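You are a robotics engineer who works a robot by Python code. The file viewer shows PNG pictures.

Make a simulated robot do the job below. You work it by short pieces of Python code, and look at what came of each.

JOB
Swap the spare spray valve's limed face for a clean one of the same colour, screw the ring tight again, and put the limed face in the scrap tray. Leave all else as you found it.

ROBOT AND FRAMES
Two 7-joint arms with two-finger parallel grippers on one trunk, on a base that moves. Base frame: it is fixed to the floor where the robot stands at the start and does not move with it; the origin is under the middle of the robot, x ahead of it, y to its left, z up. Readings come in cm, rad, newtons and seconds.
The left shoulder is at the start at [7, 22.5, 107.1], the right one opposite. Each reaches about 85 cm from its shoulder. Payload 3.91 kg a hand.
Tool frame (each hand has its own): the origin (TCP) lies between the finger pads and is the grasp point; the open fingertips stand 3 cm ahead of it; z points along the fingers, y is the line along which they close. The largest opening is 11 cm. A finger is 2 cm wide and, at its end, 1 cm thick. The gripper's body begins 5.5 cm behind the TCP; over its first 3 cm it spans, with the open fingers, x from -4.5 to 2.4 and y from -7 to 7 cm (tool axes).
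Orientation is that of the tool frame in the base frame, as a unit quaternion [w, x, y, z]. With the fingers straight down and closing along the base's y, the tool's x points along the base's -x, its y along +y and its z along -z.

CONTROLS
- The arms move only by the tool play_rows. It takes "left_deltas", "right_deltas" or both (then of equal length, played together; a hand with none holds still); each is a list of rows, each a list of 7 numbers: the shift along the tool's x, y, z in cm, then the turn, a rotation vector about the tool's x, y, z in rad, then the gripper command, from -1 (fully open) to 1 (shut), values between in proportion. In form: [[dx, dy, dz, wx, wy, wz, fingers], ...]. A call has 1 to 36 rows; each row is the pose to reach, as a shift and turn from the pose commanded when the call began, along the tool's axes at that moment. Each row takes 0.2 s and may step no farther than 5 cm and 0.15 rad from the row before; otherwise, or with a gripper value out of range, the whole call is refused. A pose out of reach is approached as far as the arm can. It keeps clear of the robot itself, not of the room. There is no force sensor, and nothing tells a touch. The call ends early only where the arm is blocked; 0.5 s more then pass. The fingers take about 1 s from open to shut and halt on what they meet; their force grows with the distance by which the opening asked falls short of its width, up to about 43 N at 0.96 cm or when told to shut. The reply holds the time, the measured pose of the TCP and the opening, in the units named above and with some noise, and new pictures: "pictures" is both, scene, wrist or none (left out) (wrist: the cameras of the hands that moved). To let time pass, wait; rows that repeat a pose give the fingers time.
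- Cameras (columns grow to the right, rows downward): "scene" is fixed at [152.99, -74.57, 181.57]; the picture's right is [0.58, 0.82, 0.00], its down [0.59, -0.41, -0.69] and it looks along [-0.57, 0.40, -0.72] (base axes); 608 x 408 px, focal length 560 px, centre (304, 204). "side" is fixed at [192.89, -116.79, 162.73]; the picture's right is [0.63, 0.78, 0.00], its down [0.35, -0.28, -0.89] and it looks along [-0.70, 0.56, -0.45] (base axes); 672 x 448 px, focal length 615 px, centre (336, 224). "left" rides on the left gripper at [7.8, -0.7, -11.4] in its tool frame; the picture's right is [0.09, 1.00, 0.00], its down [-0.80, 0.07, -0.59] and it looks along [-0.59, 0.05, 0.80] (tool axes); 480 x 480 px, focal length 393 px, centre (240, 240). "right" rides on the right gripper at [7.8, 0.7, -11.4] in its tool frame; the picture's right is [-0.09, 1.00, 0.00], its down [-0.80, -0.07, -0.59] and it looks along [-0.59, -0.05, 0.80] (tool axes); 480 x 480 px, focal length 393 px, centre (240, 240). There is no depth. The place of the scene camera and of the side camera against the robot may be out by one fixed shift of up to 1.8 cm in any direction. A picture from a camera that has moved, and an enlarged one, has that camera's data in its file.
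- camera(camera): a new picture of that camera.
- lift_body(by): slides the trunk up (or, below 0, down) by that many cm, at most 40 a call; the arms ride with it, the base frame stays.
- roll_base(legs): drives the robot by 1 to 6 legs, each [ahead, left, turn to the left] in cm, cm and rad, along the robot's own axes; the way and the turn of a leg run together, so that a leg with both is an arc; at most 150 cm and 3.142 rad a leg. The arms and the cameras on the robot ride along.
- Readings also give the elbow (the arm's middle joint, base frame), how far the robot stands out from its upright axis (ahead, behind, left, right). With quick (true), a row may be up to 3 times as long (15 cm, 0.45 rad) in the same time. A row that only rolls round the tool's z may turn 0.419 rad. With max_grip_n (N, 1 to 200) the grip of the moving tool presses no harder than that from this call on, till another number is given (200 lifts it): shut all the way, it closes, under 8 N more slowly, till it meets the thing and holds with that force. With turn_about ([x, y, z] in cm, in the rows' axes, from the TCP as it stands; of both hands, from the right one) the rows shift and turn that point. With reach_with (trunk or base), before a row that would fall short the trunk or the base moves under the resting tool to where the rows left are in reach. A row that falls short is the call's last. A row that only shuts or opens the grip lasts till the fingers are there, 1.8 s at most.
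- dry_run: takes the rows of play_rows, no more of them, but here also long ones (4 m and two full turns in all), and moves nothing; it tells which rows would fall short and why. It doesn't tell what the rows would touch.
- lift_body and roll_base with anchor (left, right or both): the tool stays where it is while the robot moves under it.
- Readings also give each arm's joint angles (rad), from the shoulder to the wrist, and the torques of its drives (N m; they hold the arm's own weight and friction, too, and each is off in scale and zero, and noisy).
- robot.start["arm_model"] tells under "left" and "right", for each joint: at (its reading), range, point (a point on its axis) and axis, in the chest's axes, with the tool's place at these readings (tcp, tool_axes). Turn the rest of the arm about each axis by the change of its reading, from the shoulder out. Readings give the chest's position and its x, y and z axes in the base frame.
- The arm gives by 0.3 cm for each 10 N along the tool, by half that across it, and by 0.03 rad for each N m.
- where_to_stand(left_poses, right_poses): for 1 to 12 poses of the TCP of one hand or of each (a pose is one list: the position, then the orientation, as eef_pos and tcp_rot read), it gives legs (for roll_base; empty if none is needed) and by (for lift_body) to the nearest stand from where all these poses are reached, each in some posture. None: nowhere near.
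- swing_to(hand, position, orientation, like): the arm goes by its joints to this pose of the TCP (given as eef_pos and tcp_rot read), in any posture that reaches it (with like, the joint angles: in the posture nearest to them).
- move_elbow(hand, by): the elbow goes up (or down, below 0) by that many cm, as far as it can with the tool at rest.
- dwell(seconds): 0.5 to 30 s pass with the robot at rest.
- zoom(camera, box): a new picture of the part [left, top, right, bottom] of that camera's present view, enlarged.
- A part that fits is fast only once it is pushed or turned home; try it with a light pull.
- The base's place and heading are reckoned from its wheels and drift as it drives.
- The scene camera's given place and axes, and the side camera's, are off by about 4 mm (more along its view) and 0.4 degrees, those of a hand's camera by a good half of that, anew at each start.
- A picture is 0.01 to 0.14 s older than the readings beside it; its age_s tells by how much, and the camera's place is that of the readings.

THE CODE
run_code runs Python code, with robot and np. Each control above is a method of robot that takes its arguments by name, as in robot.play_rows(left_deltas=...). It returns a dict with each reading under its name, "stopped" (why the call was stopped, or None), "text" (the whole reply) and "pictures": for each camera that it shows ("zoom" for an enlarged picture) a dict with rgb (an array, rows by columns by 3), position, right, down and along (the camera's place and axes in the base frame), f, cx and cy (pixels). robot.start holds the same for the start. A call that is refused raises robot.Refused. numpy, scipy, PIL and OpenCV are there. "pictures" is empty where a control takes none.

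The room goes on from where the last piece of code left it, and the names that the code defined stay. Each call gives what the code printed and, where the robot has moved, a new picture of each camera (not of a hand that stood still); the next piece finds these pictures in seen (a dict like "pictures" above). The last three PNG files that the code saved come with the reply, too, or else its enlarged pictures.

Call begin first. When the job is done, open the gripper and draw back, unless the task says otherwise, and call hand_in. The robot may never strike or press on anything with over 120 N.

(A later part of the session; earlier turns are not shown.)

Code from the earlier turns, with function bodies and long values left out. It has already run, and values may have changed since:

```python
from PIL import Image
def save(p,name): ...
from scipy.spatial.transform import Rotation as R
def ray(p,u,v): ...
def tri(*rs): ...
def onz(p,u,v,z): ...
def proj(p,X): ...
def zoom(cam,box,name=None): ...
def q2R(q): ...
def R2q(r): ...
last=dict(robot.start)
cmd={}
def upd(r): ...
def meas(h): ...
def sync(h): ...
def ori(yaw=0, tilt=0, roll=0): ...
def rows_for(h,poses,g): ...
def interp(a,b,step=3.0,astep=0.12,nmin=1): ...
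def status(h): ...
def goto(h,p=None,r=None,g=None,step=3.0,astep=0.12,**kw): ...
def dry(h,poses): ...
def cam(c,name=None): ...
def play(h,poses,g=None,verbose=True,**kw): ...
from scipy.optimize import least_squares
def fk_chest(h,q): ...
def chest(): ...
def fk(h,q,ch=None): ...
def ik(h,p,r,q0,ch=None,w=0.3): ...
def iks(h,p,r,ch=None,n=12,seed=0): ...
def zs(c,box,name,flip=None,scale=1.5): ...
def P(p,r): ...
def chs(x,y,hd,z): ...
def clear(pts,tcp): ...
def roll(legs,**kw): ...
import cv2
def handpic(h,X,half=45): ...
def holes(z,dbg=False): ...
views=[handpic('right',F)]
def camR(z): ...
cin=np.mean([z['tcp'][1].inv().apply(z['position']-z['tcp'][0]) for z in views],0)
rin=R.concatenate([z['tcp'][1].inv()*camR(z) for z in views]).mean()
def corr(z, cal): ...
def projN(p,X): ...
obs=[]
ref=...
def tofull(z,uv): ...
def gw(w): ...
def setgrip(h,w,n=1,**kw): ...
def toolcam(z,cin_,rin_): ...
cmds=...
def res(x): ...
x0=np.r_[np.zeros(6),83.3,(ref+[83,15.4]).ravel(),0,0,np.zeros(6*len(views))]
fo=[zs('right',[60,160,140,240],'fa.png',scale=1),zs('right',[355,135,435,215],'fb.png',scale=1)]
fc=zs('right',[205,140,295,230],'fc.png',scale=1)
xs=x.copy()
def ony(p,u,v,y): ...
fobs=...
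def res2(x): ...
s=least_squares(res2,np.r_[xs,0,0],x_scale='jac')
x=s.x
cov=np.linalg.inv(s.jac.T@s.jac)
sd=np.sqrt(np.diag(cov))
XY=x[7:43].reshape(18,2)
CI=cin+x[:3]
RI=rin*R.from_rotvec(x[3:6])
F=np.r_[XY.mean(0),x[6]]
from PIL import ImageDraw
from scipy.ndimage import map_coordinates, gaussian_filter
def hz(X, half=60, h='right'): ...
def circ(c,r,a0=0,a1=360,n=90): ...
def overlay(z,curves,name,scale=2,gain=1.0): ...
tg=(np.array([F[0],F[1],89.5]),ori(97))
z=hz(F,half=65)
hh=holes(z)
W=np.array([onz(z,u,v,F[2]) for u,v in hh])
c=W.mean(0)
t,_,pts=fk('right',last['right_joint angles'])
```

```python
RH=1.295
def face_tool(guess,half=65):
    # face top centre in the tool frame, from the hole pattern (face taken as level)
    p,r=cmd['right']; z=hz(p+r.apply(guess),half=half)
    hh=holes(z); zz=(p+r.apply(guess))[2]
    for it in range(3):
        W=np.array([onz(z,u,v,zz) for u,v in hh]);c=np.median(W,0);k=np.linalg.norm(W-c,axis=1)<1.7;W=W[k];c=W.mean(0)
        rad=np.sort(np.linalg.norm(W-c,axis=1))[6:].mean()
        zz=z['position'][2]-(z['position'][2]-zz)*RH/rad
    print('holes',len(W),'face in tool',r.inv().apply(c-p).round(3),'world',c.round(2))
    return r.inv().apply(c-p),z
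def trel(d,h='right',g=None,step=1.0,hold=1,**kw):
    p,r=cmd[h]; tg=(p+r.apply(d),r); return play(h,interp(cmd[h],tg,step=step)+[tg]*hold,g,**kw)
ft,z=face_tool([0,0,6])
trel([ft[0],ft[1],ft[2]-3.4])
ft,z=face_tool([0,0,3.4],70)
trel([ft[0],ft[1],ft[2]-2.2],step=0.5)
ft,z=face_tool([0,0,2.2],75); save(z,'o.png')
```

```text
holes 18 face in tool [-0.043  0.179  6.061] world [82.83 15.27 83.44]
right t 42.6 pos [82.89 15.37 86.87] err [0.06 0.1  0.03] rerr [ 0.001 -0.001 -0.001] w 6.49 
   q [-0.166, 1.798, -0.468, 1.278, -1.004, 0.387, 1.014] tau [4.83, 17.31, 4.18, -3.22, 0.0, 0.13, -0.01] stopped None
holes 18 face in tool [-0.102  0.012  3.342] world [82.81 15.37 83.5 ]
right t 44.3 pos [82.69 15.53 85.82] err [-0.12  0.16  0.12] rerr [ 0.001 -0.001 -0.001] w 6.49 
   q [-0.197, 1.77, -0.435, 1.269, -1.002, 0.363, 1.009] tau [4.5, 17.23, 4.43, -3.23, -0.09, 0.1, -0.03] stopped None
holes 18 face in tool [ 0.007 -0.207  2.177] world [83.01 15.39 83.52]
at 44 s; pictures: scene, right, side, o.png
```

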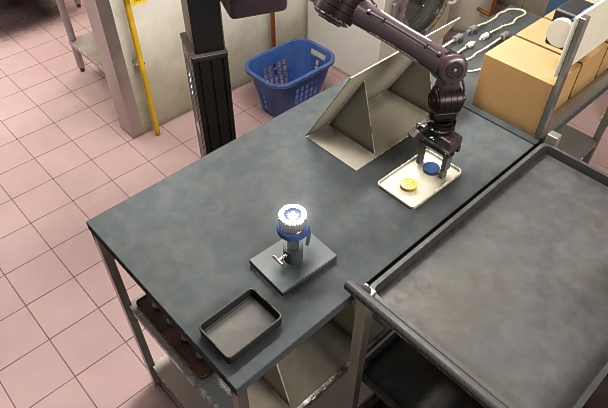

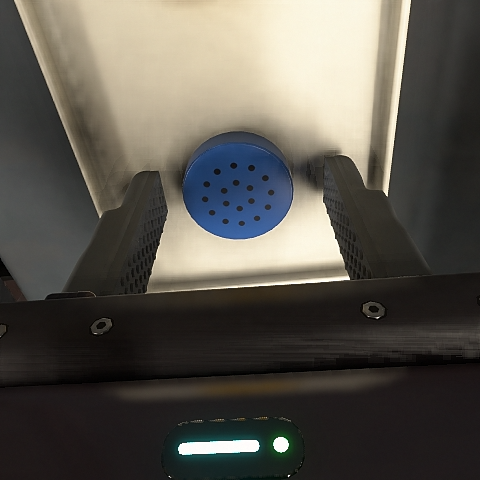

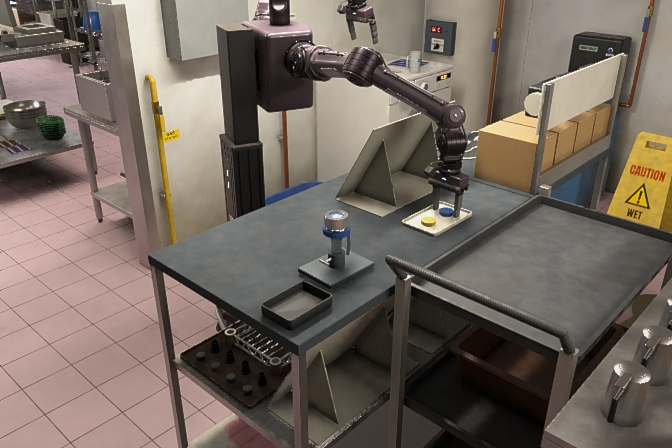

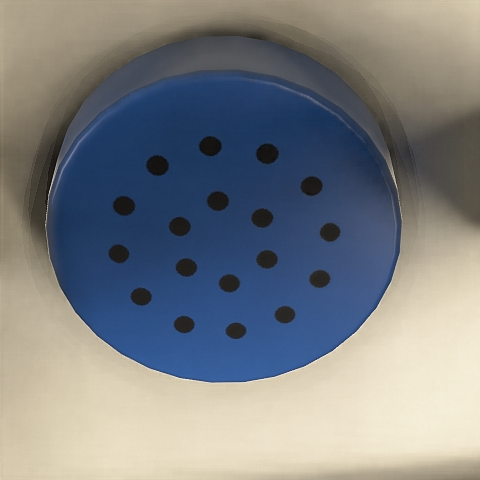

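```python
def hz(X,half=60,h='right'):
    p,r=meas(h); full=toolcam(dict(f=393.,cx=240.,cy=240.),p+r.apply(CI),r*RI)
    u,v=projN(full,X); u=min(max(u,half),480-half);v=min(max(v,half),480-half)
    z=robot.zoom(camera=h,box=[int(u-half),int(v-half),int(u-half)+2*half,int(v-half)+2*half])['pictures']['zoom']
    z=toolcam(z,p+r.apply(CI),r*RI); z['tcp']=(p.copy(),r); z['cmd']=cmd[h]; return z
def face_tool(guess,half=65):
    p,r=meas('right'); z=hz(p+r.apply(guess),half=half)
    hh=holes(z); zz=(p+r.apply(guess))[2]
    for it in range(3):
        W=np.array([onz(z,u,v,zz) for u,v in hh]);c=np.median(W,0);k=np.linalg.norm(W-c,axis=1)<1.7;W=W[k];c=W.mean(0)
        rad=np.sort(np.linalg.norm(W-c,axis=1))[6:].mean()
        zz=z['position'][2]-(z['position'][2]-zz)*RH/rad
    print('holes',len(W),'face in tool',r.inv().apply(c-p).round(3),'world',c.round(2))
    return r.inv().apply(c-p),z
trel([0,-0.12,0])
play('right',[cmd['right']]*2,g=1.0,max_grip_n=15)
ft,z=face_tool([0,0,2.2],75)
trel([0,0,-4],step=1)
ft,z=face_tool([0,0,2.2],75)
p,r=z['tcp'];c=p+r.apply(ft)
overlay(z,[circ(c-[0,0,0.08],2.17),circ(c-[0,0,1.2],2.17)],'o.png')
```

```text
right t 45.0 pos [82.88 15.66 85.83] err [-0.05  0.27  0.13] rerr [ 0.004 -0.001 -0.001] w 6.49 
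   q [-0.211, 1.765, -0.415, 1.258, -1.007, 0.365, 1.0] tau [4.44, 16.44, 4.34, -3.42, -0.12, 0.03, -0.05] stopped None
right t 47.6 pos [82.75 15.59 85.9 ] err [-0.18  0.2   0.2 ] rerr [-0.003  0.003  0.002] w 4.25 
   q [-0.234, 1.759, -0.384, 1.251, -1.025, 0.36, 0.991] tau [4.85, 16.52, 4.14, -3.32, -0.08, 0.06, -0.02] stopped None
holes 17 face in tool [-0.026 -0.097  2.214] world [82.84 15.62 83.69]
right t 49.0 pos [82.93 15.49 89.93] err [0.   0.1  0.23] rerr [-0.003  0.003  0.002] w 4.25 
   q [-0.087, 1.852, -0.515, 1.307, -1.047, 0.421, 1.012] tau [4.17, 16.7, 4.51, -3.93, -0.14, 0.04, -0.07] stopped None
holes 16 face in tool [-0.183 -0.182  2.416] world [83.08 15.69 87.51]
at 49 s; pictures: scene, right, side, o.png
```

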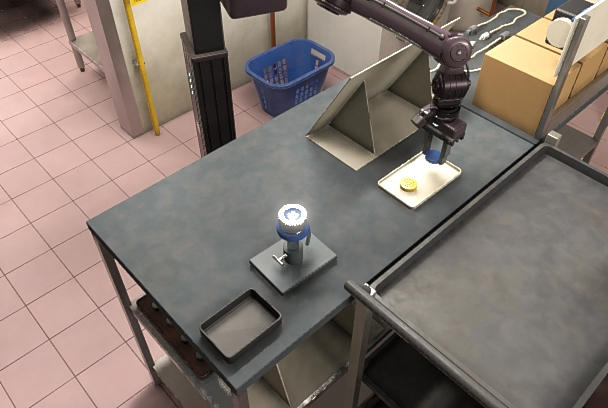

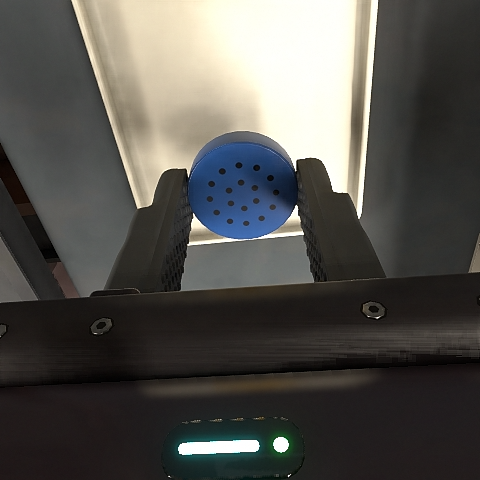

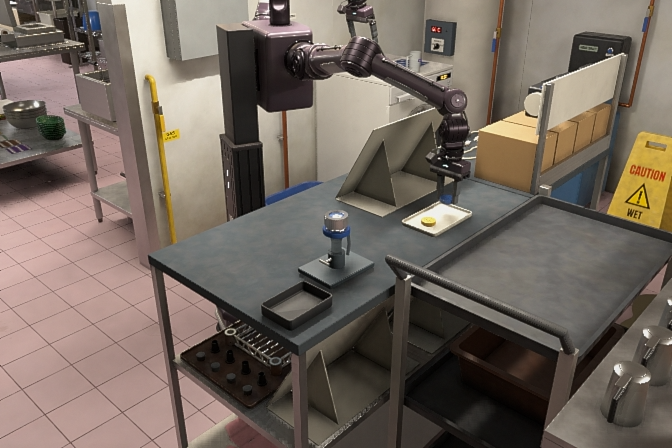

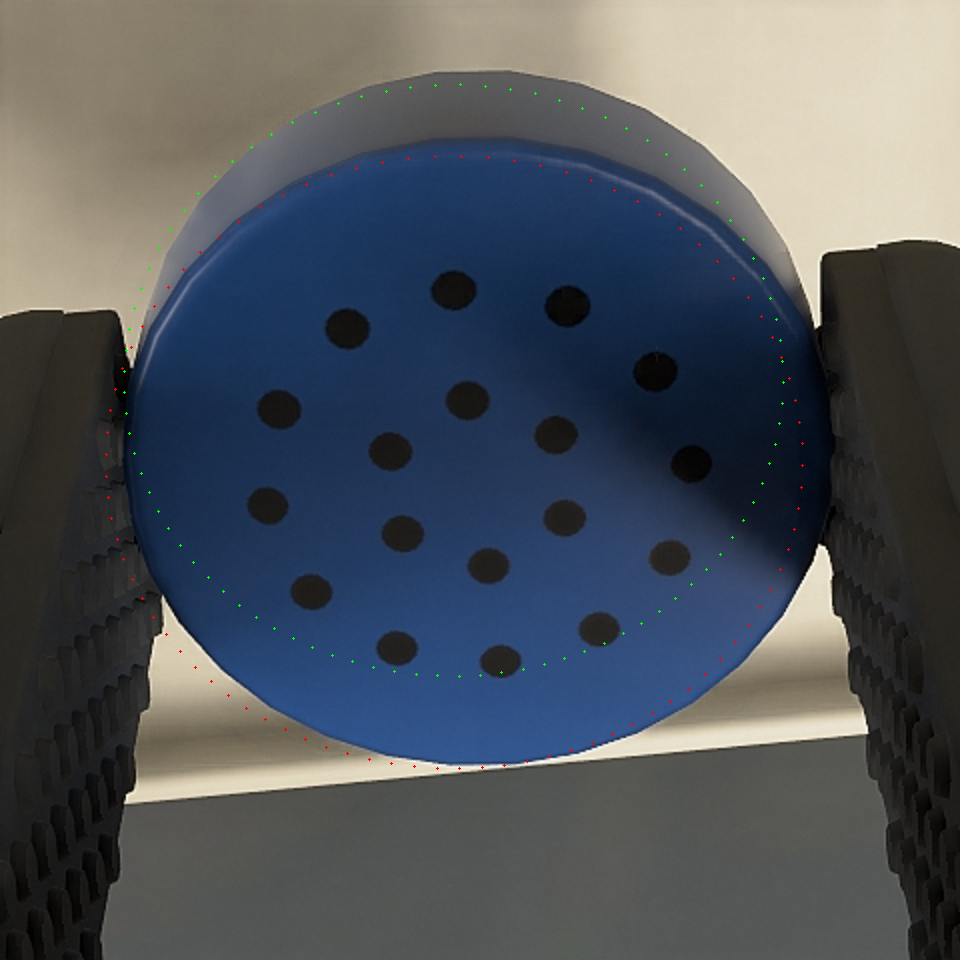

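```python
from scipy.ndimage import median_filter
def holes(z):
    b=gaussian_filter(z['rgb'][...,2].astype(np.float32),1.0)
    bg=cv2.morphologyEx(b,cv2.MORPH_CLOSE,cv2.getStructuringElement(cv2.MORPH_ELLIPSE,(35,35)))
    m=((b+2)/(bg+2)<0.68).astype(np.uint8)
    n,lab,st,cen=cv2.connectedComponentsWithStats(m);out=[]
    for i in range(1,n):
        w,h_,a=st[i,2:5]
        if 80<a<700 and 0.6<w/h_<1.7 and a>0.68*w*h_: out.append(cen[i]+.5)
    return np.array(out)
PAT=XY-XY.mean(0); PAT=PAT*RH/np.sort(np.linalg.norm(PAT,axis=1))[6:].mean()
def fitface(z,c0,tilt=False):
    hh=holes(z); W=np.array([onz(z,u,v,c0[2]) for u,v in hh]); k=np.linalg.norm(W-np.median(W,0),axis=1)<1.8; hh=hh[k];W=W[k]
    c=np.r_[(W.max(0)+W.min(0))[:2]/2,c0[2]];best=None
    for ph in np.radians(np.arange(0,60,4)):
        Q=PAT@np.array([[np.cos(ph),np.sin(ph)],[-np.sin(ph),np.cos(ph)]])+c[:2]
        Dm=np.linalg.norm(W[:,None,:2]-Q[None],axis=2);e=Dm.min(1).sum()
        if best is None or e<best[0]: best=(e,ph,Dm.argmin(1))
    idx=best[2]
    def f(x):
        Rr=R.from_rotvec([x[4],x[5],0])*R.from_euler('z',x[3])
        return np.r_[(projN(z,Rr.apply(np.c_[PAT[idx],np.zeros(len(idx))])+x[:3])-hh).ravel(),x[4:]*(1 if tilt else 1e4)]
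    s=least_squares(f,np.r_[c,best[1],0,0],loss='soft_l1')
    return s.x,len(hh),np.sqrt(np.mean(s.fun[:-2]**2))
def face_tool(guess,half=75,tilt=False):
    p,r=meas('right'); z=hz(p+r.apply(guess),half=half)
    x,n,e=fitface(z,p+r.apply(guess),tilt);c=x[:3]
    print('holes',n,'rms',round(e,2),'face in tool',r.inv().apply(c-p).round(3),'world',c.round(2),'tilt',x[4:].round(3))
    return r.inv().apply(c-p),z
ft,z=face_tool([0,0,2.2]);ft,z=face_tool([0,0,2.2],tilt=True)
way=[(np.array([83,15.3,105.]),ori(97)),(np.array([81,-16,105.]),ori(97)),(np.array([68,-22,105.]),ori(60)),(np.array([68,-22,94.]),ori(60))]
path=[];a=cmd['right']
for b in way: path+=interp(a,b,step=3);a=b
d=dry('right',path)
if 'fall short' not in d['text']:
    play('right',path+[a]); ft,z=face_tool([0,0,2.2],tilt=True)
```

```text
holes 18 rms 0.2 face in tool [ 0.016 -0.018  2.143] world [82.94 15.47 87.79] tilt [-0.  0.]
holes 18 rms 0.1 face in tool [ 0.027 -0.017  2.124] world [82.95 15.46 87.81] tilt [-0.006  0.009]
every row is in reach
right t 56.6 pos [ 68.3  -21.89  93.88] err [ 0.3   0.11 -0.12] rerr [0.    0.    0.003] w 4.25 
   q [-0.197, 2.269, -2.08, 1.843, 0.649, 0.471, 1.82] tau [-1.95, 13.64, -2.84, -4.52, -0.12, 0.14, 0.03] stopped None
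holes 18 rms 0.19 face in tool [ 0.033 -0.017  2.132] world [ 68.3  -21.93  91.75] tilt [0.001 0.008]
at 57 s; pictures: scene, right, side, 110_zoom.png, 111_zoom.png, 114_zoom.png
```

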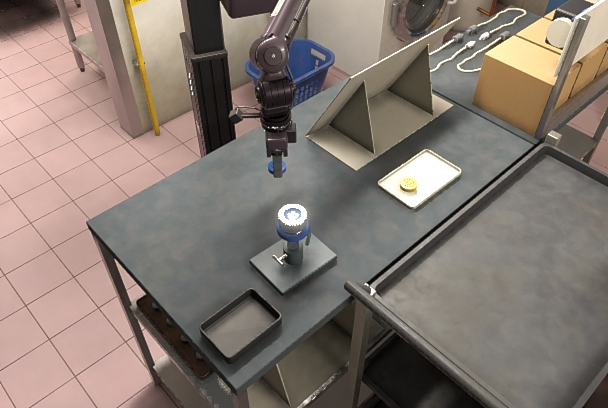

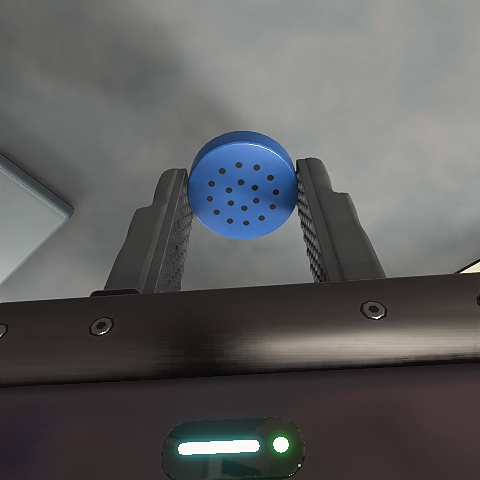

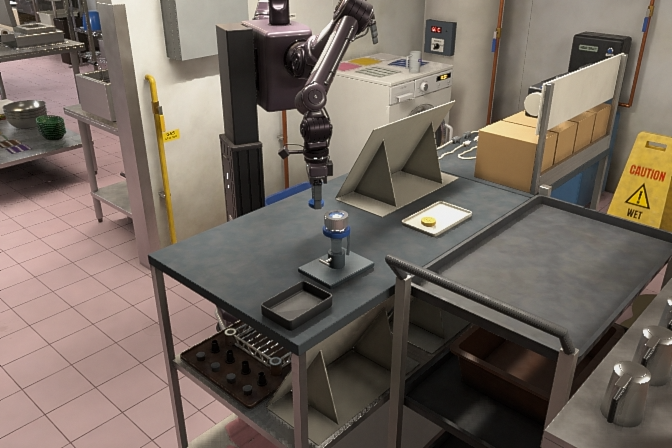

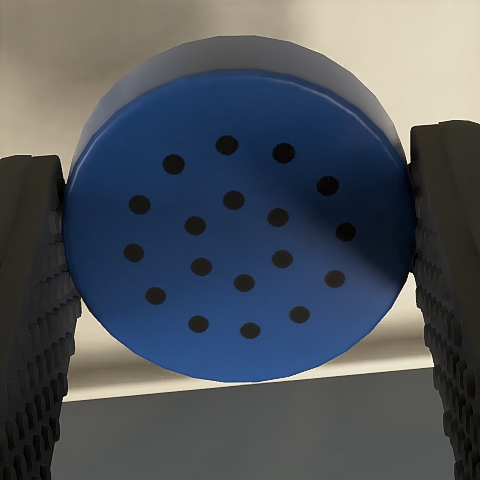

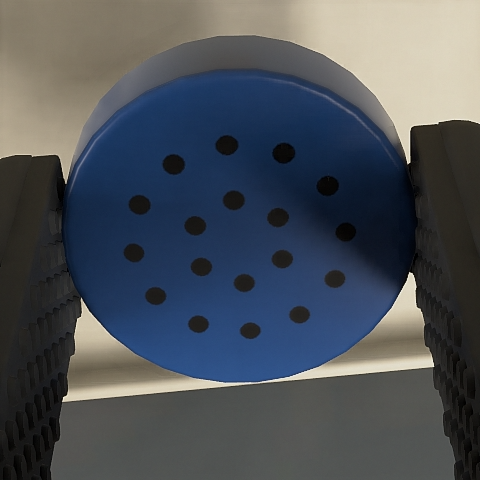

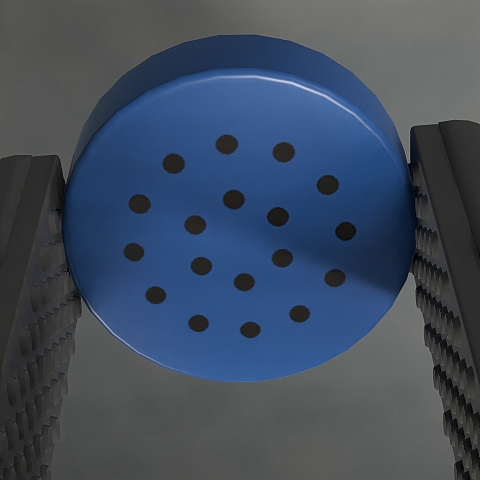

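```python
p,r=z['tcp'];c=p+r.apply(ft)
overlay(z,[circ(c-[0,0,0.1],2.17),circ(c-[0,0,1.2],2.17)],'o.png',gain=1.5)
tg=(np.array([68,-22,86.2]),ori(60));play('right',interp(cmd['right'],tg,step=1.5)+[tg]*2)
for i in range(6):
    trel([0,0,0.2],hold=2)
    ft,z=face_tool([0,0,2.15],tilt=True)
    if last['right_eef_pos'][2]-cmd['right'][0][2]>0.3 or ft[2]<2.05: break
```

```text
right t 58.4 pos [ 68.07 -21.77  85.98] err [ 0.07  0.23 -0.22] rerr [0.    0.    0.003] w 4.25 
   q [-0.147, 2.079, -2.04, 1.773, 0.586, 0.333, 1.822] tau [-2.72, 15.49, -2.64, -2.93, -0.1, 0.05, -0.06] stopped None
right t 59.0 pos [ 67.97 -21.82  85.91] err [-0.03  0.18 -0.09] rerr [0.    0.    0.003] w 4.25 
   q [-0.145, 2.073, -2.042, 1.77, 0.588, 0.33, 1.822] tau [-2.22, 14.8, -2.64, -2.99, -0.12, 0.03, -0.06] stopped None
holes 18 rms 0.2 face in tool [ 0.033 -0.018  2.133] world [ 67.97 -21.86  83.78] tilt [0.001 0.008]
right t 59.7 pos [ 68.2  -21.73  85.81] err [0.2  0.27 0.01] rerr [0.    0.    0.003] w 4.25 
   q [-0.143, 2.068, -2.042, 1.765, 0.586, 0.33, 1.824] tau [-2.29, 15.01, -2.83, -3.2, -0.08, 0.06, -0.03] stopped None
holes 18 rms 0.2 face in tool [ 0.033 -0.017  2.133] world [ 68.2  -21.77  83.68] tilt [0.001 0.008]
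right t 60.4 pos [ 68.1  -21.85  85.6 ] err [0.1  0.15 0.  ] rerr [0.    0.    0.003] w 4.25 
   q [-0.143, 2.065, -2.04, 1.765, 0.585, 0.326, 1.824] tau [-2.37, 15.61, -2.81, -3.14, -0.09, 0.07, -0.02] stopped None
holes 18 rms 0.2 face in tool [ 0.033 -0.018  2.132] world [ 68.1  -21.89  83.47] tilt [0.001 0.008]
right t 61.1 pos [ 68.08 -21.75  85.41] err [0.08 0.25 0.01] rerr [-0.002 -0.001  0.003] w 4.25 
   q [-0.141, 2.059, -2.04, 1.761, 0.583, 0.325, 1.826] tau [-2.2, 14.77, -2.67, -3.13, -0.11, 0.07, 0.0] stopped None
holes 18 rms 0.2 face in tool [ 0.032 -0.017  2.133] world [ 68.08 -21.79  83.28] tilt [-0.     0.007]
right t 61.8 pos [ 68.09 -21.75  85.41] err [0.09 0.25 0.21] rerr [-0.002 -0.001  0.003] w 4.25 
   q [-0.14, 2.056, -2.042, 1.756, 0.585, 0.326, 1.827] tau [-1.8, 13.41, -2.41, -3.07, -0.19, -0.03, 0.0] stopped None
holes 18 rms 0.2 face in tool [ 0.033 -0.016  2.132] world [ 68.09 -21.79  83.28] tilt [-0.001  0.007]
right t 62.5 pos [ 68.09 -21.76  85.4 ] err [0.09 0.24 0.4 ] rerr [-0.002 -0.001  0.003] w 4.25 
   q [-0.138, 2.056, -2.042, 1.754, 0.583, 0.325, 1.827] tau [-1.63, 11.46, -1.87, -1.93, -0.27, 0.03, -0.02] stopped None
holes 18 rms 0.2 face in tool [ 0.034 -0.017  2.131] world [ 68.09 -21.8   83.27] tilt [-0.001  0.007]
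at 63 s; pictures: scene, right, side, o.png
```

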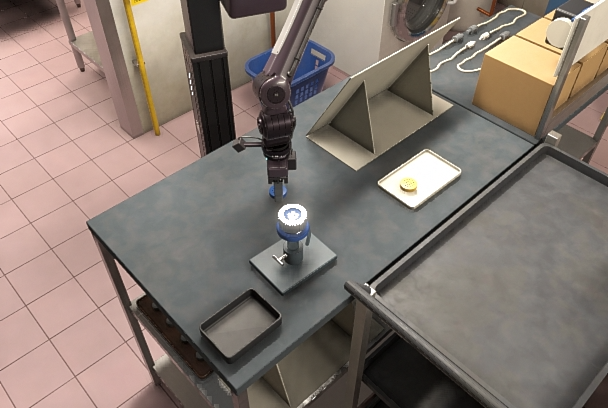

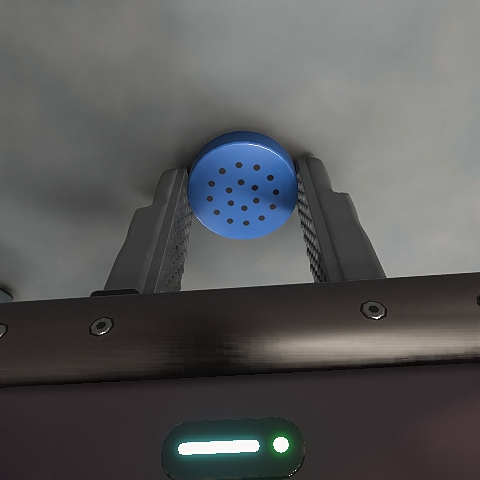

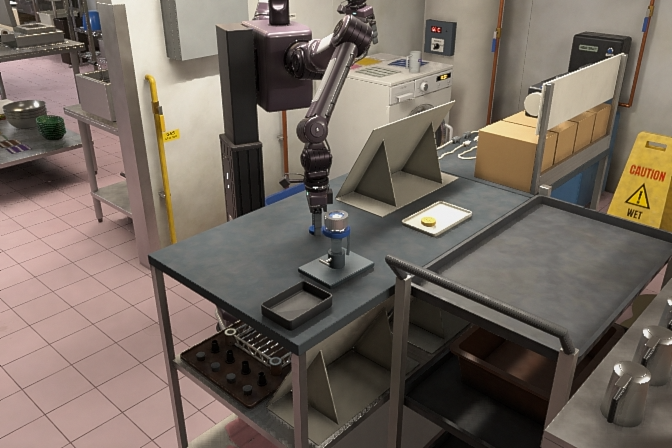

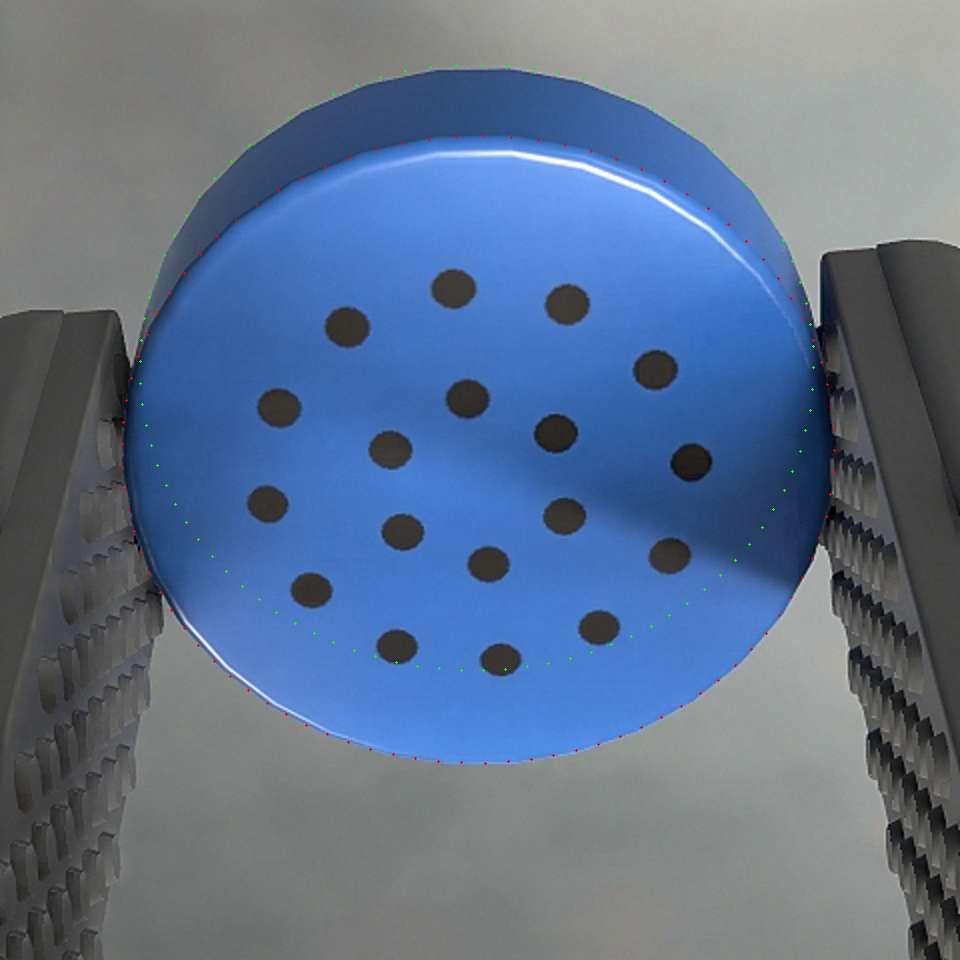

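```python
trel([0,0,-0.3])
setgrip('right',6.5)
trel([0,0,-4],step=1.5)
ft,z=face_tool([0,0,6.1],half=65)
goto('right',[66,-18,112],ori(60))
def drive_to(x,y,hdg):
    X,Y,H=last['robot x, y, heading']
    d=R.from_euler('z',-H).apply([x-X,y-Y,0])
    return roll([[float(d[0]),float(d[1]),0.],[0.,0.,float(np.radians(hdg)-H)]])
r=drive_to(13.3,-24,62);print(r['text'])
```

```text
right t 63.0 pos [ 68.1  -21.77  85.41] err [0.1  0.23 0.11] rerr [-0.003 -0.002  0.004] w 4.25 
   q [-0.138, 2.058, -2.044, 1.756, 0.585, 0.328, 1.827] tau [-2.18, 14.32, -2.52, -3.1, -0.18, -0.11, -0.06] stopped None
right t 64.1 pos [ 68.06 -21.97  85.34] err [0.06 0.03 0.04] rerr [-0.004 -0.     0.004] w 6.52 
   q [-0.138, 2.054, -2.044, 1.756, 0.583, 0.325, 1.826] tau [-2.35, 14.56, -2.82, -3.28, -0.04, 0.09, 0.01] stopped None
right t 65.0 pos [ 68.03 -21.78  89.5 ] err [0.03 0.22 0.2 ] rerr [-0.004 -0.     0.004] w 6.52 
   q [-0.168, 2.169, -2.054, 1.817, 0.606, 0.389, 1.813] tau [-2.4, 14.4, -2.91, -3.76, -0.02, 0.15, 0.02] stopped None
holes 18 rms 0.2 face in tool [ 0.019 -0.131  6.18 ] world [ 68.14 -21.89  83.32] tilt [-0.  0.]
right t 67.0 pos [ 66.03 -17.86 112.26] err [0.03 0.14 0.26] rerr [-0.006 -0.001  0.004] w 6.52 
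   q [-0.583, 2.543, -2.295, 1.913, 1.274, 0.712, 2.087] tau [0.24, 9.63, -3.91, -5.48, -0.05, 0.14, 0.07] stopped None
None [12.89, -24.48, 1.08] [13.39, -24.26, 121.0]
clock: 70.0
left_eef_pos: [24.88, 16.87, 123.14]
left_tcp_rot: [0.107, -0.622, 0.771, 0.085]
left_grip_width: 10.99
left_joint angles: [2.876, 0.344, -2.149, 1.93, -1.175, 0.836, -3.009]
left_joint torques: [6.82, 2.83, 2.81, -5.15, 0.08, -0.18, -0.01]
left_elbow: [-7.08, 4.08, 148.88]
right_eef_pos: [62.29, -56.09, 111.97]
right_tcp_rot: [-0.001, -0.382, 0.924, 0.001]
right_grip_width: 6.52
right_joint angles: [-0.579, 2.541, -2.295, 1.913, 1.272, 0.712, 2.086]
right_joint torques: [-0.48, 10.61, -3.71, -4.93, -0.04, 0.11, 0.03]
right_elbow: [57.88, -26.87, 141.71]
trunk travel left (down, up): [-70.6, 23.4]
robot x, y, heading: [12.89, -24.48, 1.08]
stands out: [45.3, 26.5, 37.9, 64.4]
chest position: [13.39, -24.26, 121.0]
chest axes: [[0.4704, 0.8825, -0.0015], [-0.8825, 0.4704, 0.0019], [0.0023, 0.0004, 1.0]]
at 70 s; pictures: scene, right, left, side, 133_zoom.png
```

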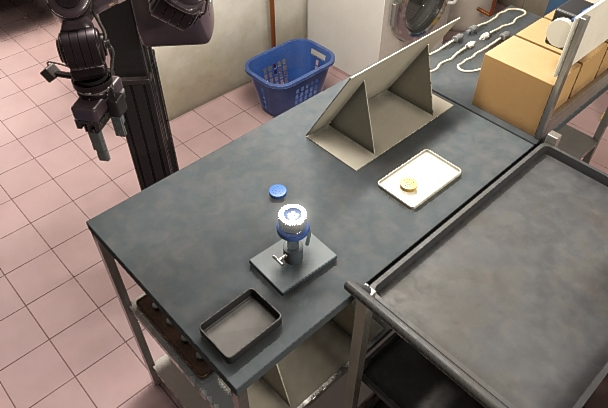

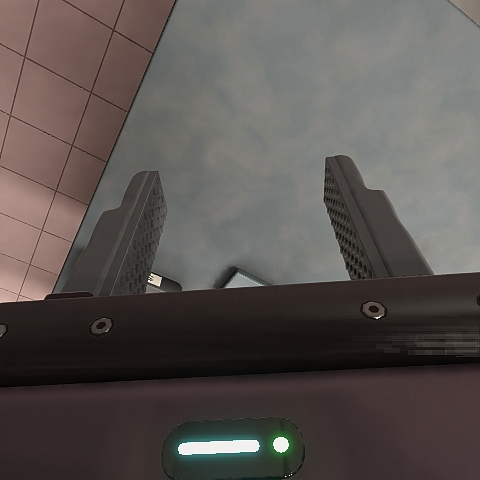

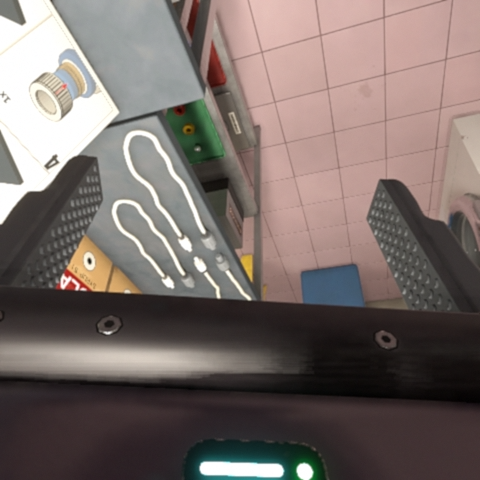

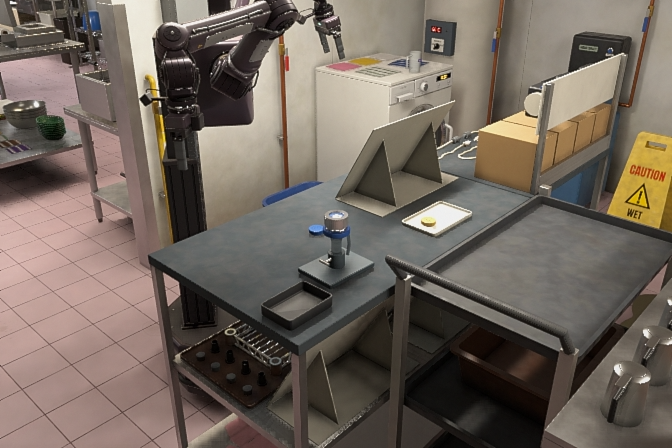

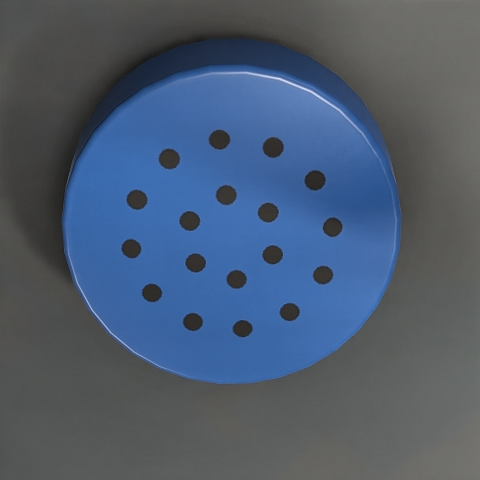

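```python
V=np.array([87.2,-31.0,97.6])
way=[(np.array([V[0],V[1],111.]),ori(20)),(np.array([V[0],V[1],106.]),ori(20))]
path=[];a=cmd['right']
for b in way: path+=interp(a,b,step=3);a=b
d=dry('right',path)
if 'fall short' not in d['text']:
    r=play('right',path+[a],g=gw(8.5)); print(r['text'])
    z=hz(V,half=85); save(z,'v0.png'); vv=[z]
```

```text
right hand would fall short: row 3, 4, 5, 6, 7, 8, 9, 10, 11, 12, 13, 14 (row 3: joint 2, 5 at its end (1 is at the shoulder); short by 1.1 cm and 0.017 rad; another posture of the arm reaches the last pose; with reach_with the robot looks for a place from which the rows are in reach)
at 70 s; pictures: scene, side
```

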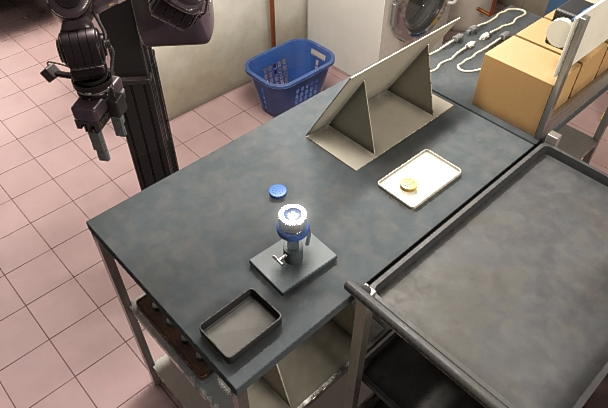

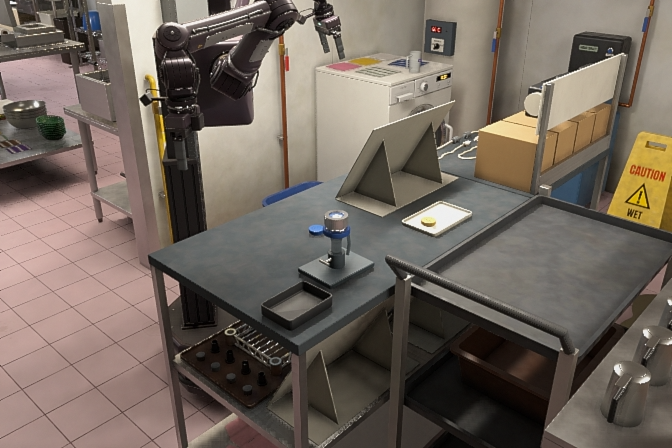

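```python
for zmid in (104,98,92):
    way=[(np.array([62.3,-56,zmid]),ori(45)),(np.array([72,-33,zmid]),ori(20)),(np.array([74,-32,106]),ori(20)),(np.array([V[0],V[1],106.]),ori(20))]
    path=[];a=cmd['right']
    for b in way: path+=interp(a,b,step=4);a=b
    print(zmid,len(path));d=dry('right',path)
for q,e,m in iks('right',[V[0],V[1],106],ori(20),n=14): print(q.round(2),round(e,2),m.min().round(2),fk('right',q)[2][3].round(0))
```

```text
104 14
right hand would fall short: row 5, 6, 7, 8, 9, 10, 11, 12, 13, 14 (row 5: joint 2, 5 at its end (1 is at the shoulder); short by 0.6 cm and 0.017 rad; another posture of the arm reaches the last pose; with reach_with the robot looks for a place from which the rows are in reach)
98 18
right hand would fall short: row 8, 9, 10, 11, 12, 13, 14, 15, 16, 17, 18 (row 8: joint 1, 2 at its end (1 is at the shoulder); short by 3.1 cm and 0.052 rad; another posture of the arm reaches the last pose; with reach_with the robot looks for a place from which the rows are in reach)
92 20
every row is in reach
[2.79 0.57 2.1  1.5  0.07 0.98 2.8 ] 0.0 0.18 [ 56. -29. 143.]
[-0.    2.25 -0.67  1.37 -1.05  0.79  2.08] 0.0 0.32 [ 58. -39. 139.]
[ 2.31  0.51  1.73  1.34  1.16  0.74 -2.8 ] 0.0 0.2 [ 60. -20. 138.]
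at 70 s; pictures: scene, side
```

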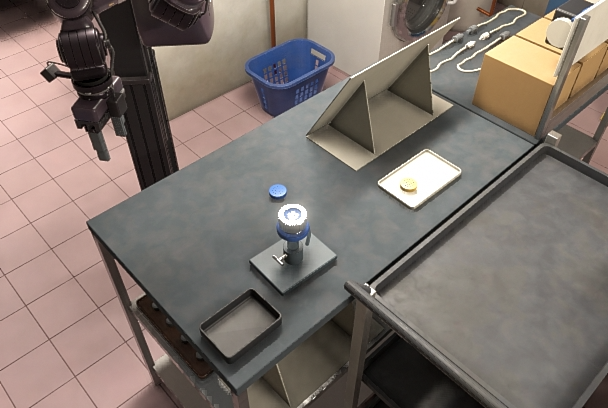

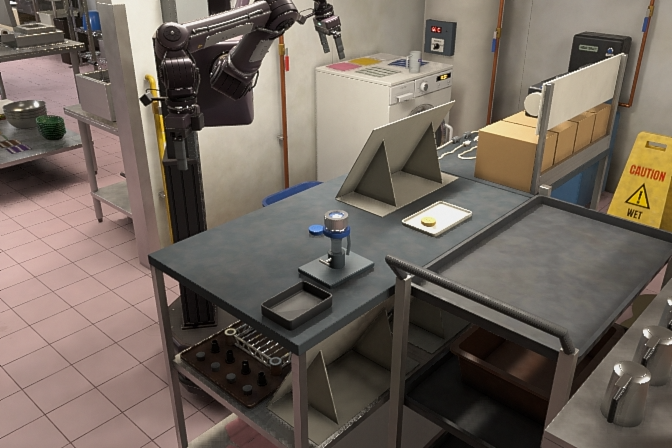

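```python
def swing(h,p,r,like=None):
    kw=dict(like=[float(x) for x in like]) if like is not None else {}
    o=upd(robot.swing_to(hand=h,position=[float(x) for x in p],orientation=R2q(r),**kw)); cmd[h]=(np.array(p,float),r); status(h); return o
r=swing('right',[80,-36,112],ori(30),like=[0,2.35,-0.67,1.5,-1.05,0.85,2.0])
tg=(np.array([V[0],V[1],106.]),ori(20))
path=interp(cmd['right'],tg)+[tg]
d=dry('right',path)
if 'fall short' not in d['text']:
    r=play('right',path,g=gw(8.5)); print(r['text'])
    z=hz(V,half=85); save(z,'v0.png'); vv=[z]
```

```text
right t 74.9 pos [ 80.06 -36.09 111.93] err [ 0.06 -0.09 -0.07] rerr [-0.004  0.001  0.   ] w 6.52 
   q [0.332, 2.491, -0.874, 1.656, -1.126, 0.813, 1.84] tau [1.16, 13.62, 3.74, -5.72, -0.08, 0.15, -0.07] stopped None
every row is in reach
right t 76.9 pos [ 86.95 -30.86 106.16] err [-0.25  0.14  0.16] rerr [0.004 0.001 0.005] w 8.51 
   q [0.075, 2.225, -0.661, 1.386, -1.133, 0.742, 2.035] tau [4.07, 16.43, 3.6, -5.22, -0.13, 0.05, 0.0] stopped None
clock: 76.9
left_eef_pos: [25.0, 17.0, 123.05]
left_tcp_rot: [0.107, -0.622, 0.771, 0.085]
left_grip_width: 10.99
left_joint angles: [2.88, 0.346, -2.15, 1.93, -1.176, 0.838, -3.011]
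left_joint torques: [7.2, 2.7, 2.91, -4.67, -0.06, -0.11, 0.11]
left_elbow: [-7.26, 4.1, 148.86]
right_eef_pos: [86.95, -30.86, 106.16]
right_tcp_rot: [0.0, -0.176, 0.984, 0.002]
right_grip_width: 8.51
right_joint angles: [0.075, 2.225, -0.661, 1.386, -1.133, 0.742, 2.035]
right_joint torques: [4.07, 16.43, 3.6, -5.22, -0.13, 0.05, 0.0]
right_elbow: [57.98, -39.7, 138.38]
right joints allow a turn about the tool's z of: [1.047, -5.585]
trunk travel left (down, up): [-70.6, 23.4]
robot x, y, heading: [12.88, -24.49, 1.08]
stands out: [45.4, 26.5, 37.9, 74.0]
chest position: [13.46, -24.15, 121.13]
chest axes: [[0.4703, 0.8825, -0.0026], [-0.8825, 0.4703, 0.0022], [0.0032, 0.0012, 1.0]]
at 77 s; pictures: scene, right, side, v0.png
```

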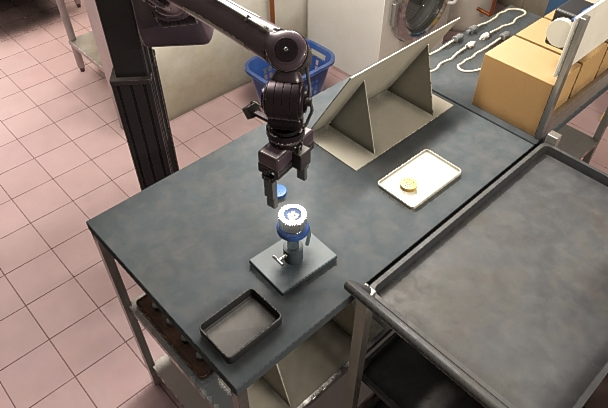

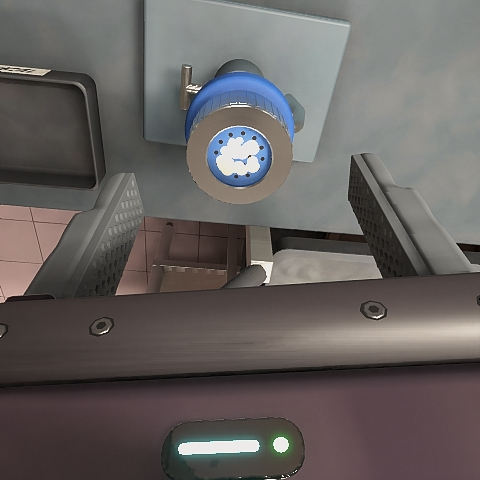

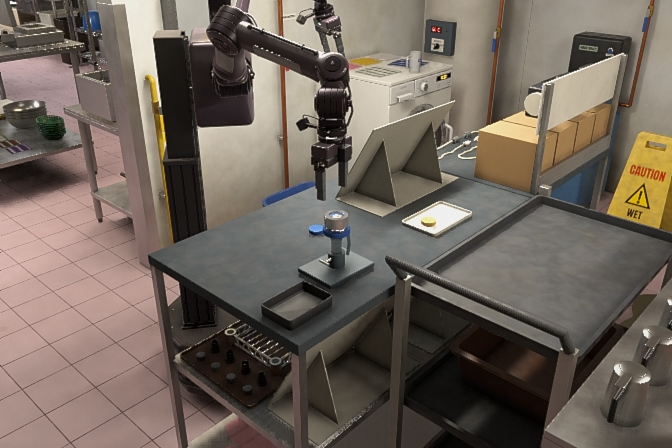

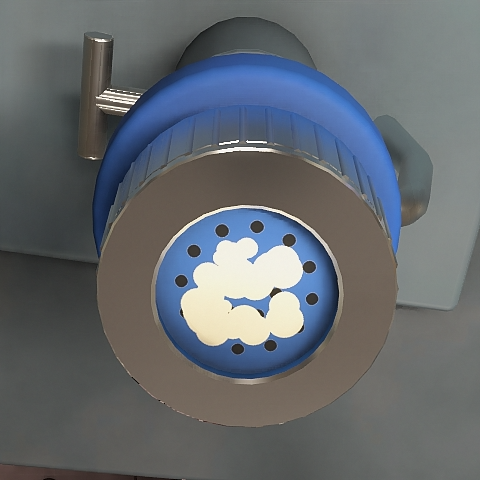

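```python
def rollto(y0,y1,p,astep=14,dz=0,g=None,hold=1,**kw):
    n=max(1,int(np.ceil(abs(y1-y0)/astep)))
    poses=[(np.array(p,float)+[0,0,dz*k/n],ori(y0+(y1-y0)*k/n)) for k in range(1,n+1)]
    poses+= [poses[-1]]*hold
    # keep each call under half a turn, so that the rotation vectors stay unambiguous
    m=max(1,int(170/ (abs(y1-y0)/n+1e-9))) if y1!=y0 else 36
    m=min(m,34)
    i=0;r=None
    while i<len(poses):
        j=i+m
        if j>=len(poses)-hold: j=len(poses)
        r=play('right',poses[i:j],g,verbose=False,**kw)
        if r.get('bad'): break
        i=j
    status('right');return r
y=20
for y1 in (110,200,290):
    r=rollto(y,y1,[V[0],V[1],106.],astep=20);y=y1
    if r.get('bad'):break
    vv.append(hz(V,half=85))
print(r['text'])
Image.fromarray(np.vstack([np.hstack([vv[0]['rgb'],vv[1]['rgb']]),np.hstack([vv[2]['rgb'],vv[3]['rgb']])])).save('v.png')
```

```text
right t 78.5 pos [ 87.15 -30.96 105.98] err [-0.05  0.04 -0.02] rerr [ 0.002  0.006 -0.001] w 8.51 
   q [-0.108, 2.403, -0.824, 1.464, -0.658, 0.916, 0.756] tau [4.67, 14.72, 2.12, -6.53, -0.14, 0.01, 0.04] stopped None
right t 80.0 pos [ 87.23 -31.   105.98] err [ 0.03  0.   -0.02] rerr [0.002 0.002 0.001] w 8.51 
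   q [-0.19, 2.478, -0.909, 1.497, -0.391, 0.951, -0.644] tau [4.84, 14.13, 1.43, -7.21, -0.13, 0.05, 0.04] stopped None
right t 81.4 pos [ 87.11 -30.96 106.01] err [-0.09  0.04  0.01] rerr [-0.005  0.003  0.004] w 8.51 
   q [-0.29, 2.545, -1.005, 1.511, -0.091, 0.972, -2.028] tau [4.98, 13.46, 0.61, -7.49, -0.12, 0.15, 0.05] stopped None
clock: 81.4
left_eef_pos: [25.0, 16.99, 123.06]
left_tcp_rot: [0.107, -0.622, 0.771, 0.085]
left_grip_width: 10.99
left_joint angles: [2.878, 0.346, -2.149, 1.934, -1.175, 0.836, -3.007]
left_joint torques: [7.52, 2.17, 2.85, -4.89, -0.05, -0.08, 0.1]
left_elbow: [-6.95, 4.2, 148.65]
right_eef_pos: [87.11, -30.96, 106.01]
right_tcp_rot: [0.0, 0.572, 0.82, -0.003]
right_grip_width: 8.51
right_joint angles: [-0.29, 2.545, -1.005, 1.511, -0.091, 0.972, -2.028]
right_joint torques: [4.98, 13.46, 0.61, -7.49, -0.12, 0.15, 0.05]
right_elbow: [56.09, -30.53, 143.67]
right joints allow a turn about the tool's z of: [5.76, -1.047]
trunk travel left (down, up): [-70.6, 23.4]
robot x, y, heading: [12.88, -24.48, 1.08]
stands out: [45.4, 26.5, 38.0, 74.1]
chest position: [13.37, -24.16, 121.15]
chest axes: [[0.4703, 0.8825, -0.0027], [-0.8825, 0.4703, 0.002], [0.003, 0.0014, 1.0]]
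at 81 s; pictures: scene, right, side, v.png
```

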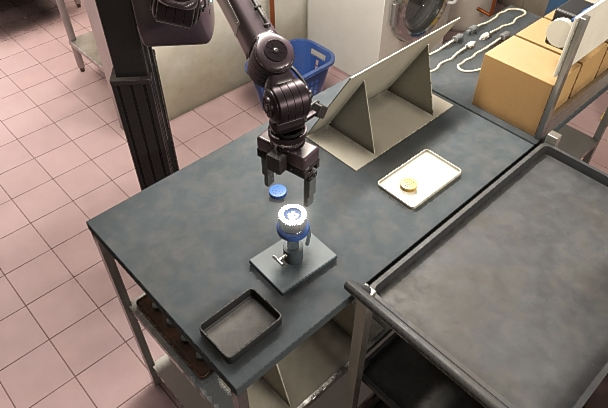

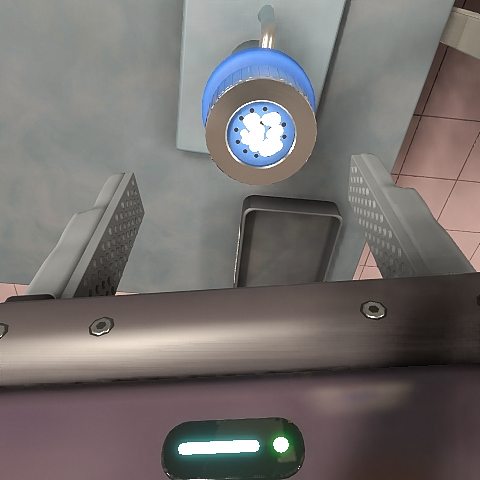

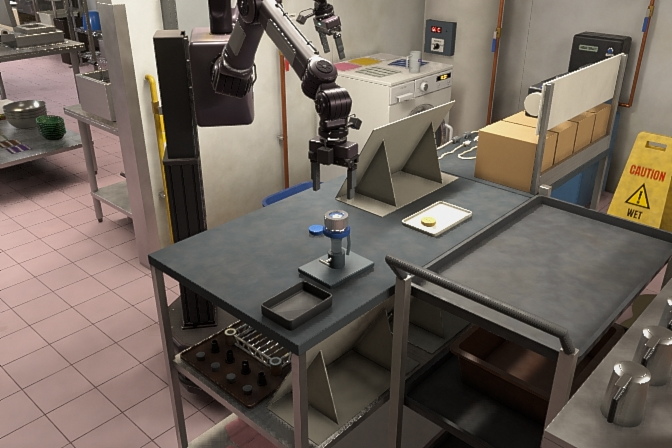

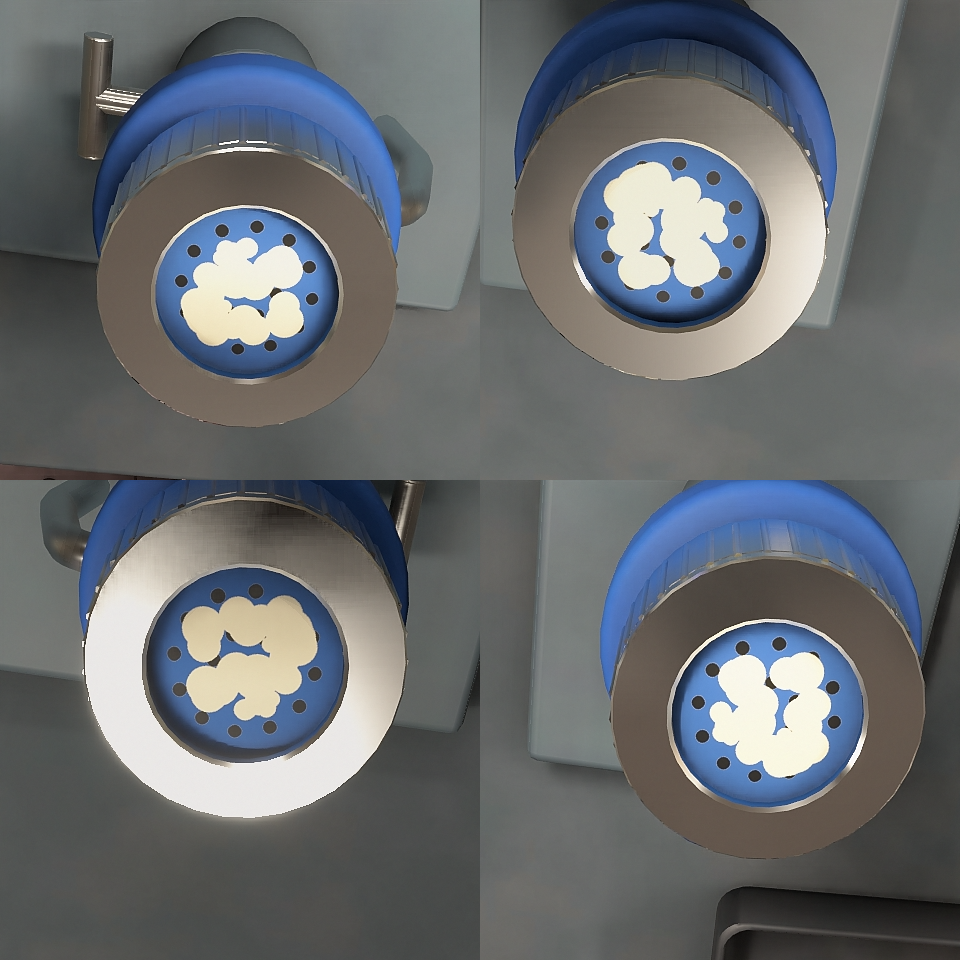

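```python
def fitcirc(items,x0,fixr=None,fixz=None):
    # items: (picture, pixel points); level circle
    def f(x):
        o=[]
        zz=fixz if fixz is not None else x[2]; rr=fixr if fixr is not None else x[3]
        for z,uv in items:
            W=np.array([onz(z,u,v,zz) for u,v in uv]); o.append(np.linalg.norm(W[:,:2]-x[:2],axis=1)-rr)
        return np.concatenate(o)
    s=least_squares(f,x0,loss='soft_l1',f_scale=0.02);x=s.x.copy()
    if fixr is not None:x[3]=fixr
    if fixz is not None:x[2]=fixz
    return x,np.median(np.abs(s.fun))
def edges(z,c,r,d=0.15,a0=0,a1=360,n=72,sig=1.0):
    im=gaussian_filter(z['rgb'].astype(np.float32),(sig,sig,0)); out=[]
    rs=np.linspace(r-d,r+d,61)
    for a in np.radians(np.linspace(a0,a1,n,endpoint=False)):
        uv=projN(z,np.c_[c[0]+rs*np.cos(a),c[1]+rs*np.sin(a),np.full(61,c[2])])
        if uv.min()<2 or uv[:,0].max()>im.shape[1]-3 or uv[:,1].max()>im.shape[0]-3: continue
        pr=np.stack([map_coordinates(im[...,k],[uv[:,1]-.5,uv[:,0]-.5],order=1) for k in range(3)],1)
        g=np.linalg.norm(np.gradient(pr,axis=0),axis=1);k=np.argmax(g)
        if 0<k<60: out.append(uv[k])
    return np.array(out)
man=[[(245,150),(97,285),(398,290),(250,426)],[(190,76),(33,230),(346,228),(190,379)],[(245,20),(85,180),(407,180),(245,338)],[(287,78),(131,235),(444,235),(287,379)]]
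x,e=fitcirc(list(zip(vv,man)),[88,-31,97.6,2.9]);print(x,e)
for it in range(2):
    it_=[(z,edges(z,x[:3],x[3],d=0.12)) for z in vv]
    x,e=fitcirc(it_,x);print(x,e)
for a in it_: print(fitcirc([a],x,fixr=x[3]))
RT=x[:3].copy();RR=x[3]
overlay(vv[0],[circ(RT,RR),circ(RT-[0,0,2.6],RR+.05),circ(RT,1.82)],'o.png')
zs('side',[312,200,362,250],'s.png');
```

```text
[ 88.09842891 -30.76672375  97.61882451   2.85126694] 0.05295911387819596
[ 88.1061504  -30.79268574  97.5993761    2.85299345] 0.03343404524573046
[ 88.10821081 -30.7959815   97.59745118   2.85338446] 0.033310910735716126
(array([ 88.19203516, -30.75042911,  97.49536374,   2.85338446]), np.float64(0.05271710236709315))
(array([ 88.13589059, -30.78021053,  97.59117891,   2.85338446]), np.float64(0.011767705672454998))
(array([ 88.11113807, -30.82371696,  97.61709562,   2.85338446]), np.float64(0.00881332184919148))
(array([ 88.02775444, -30.75338805,  97.64042119,   2.85338446]), np.float64(0.009869936196782225))
at 81 s; pictures: o.png, s.png
```

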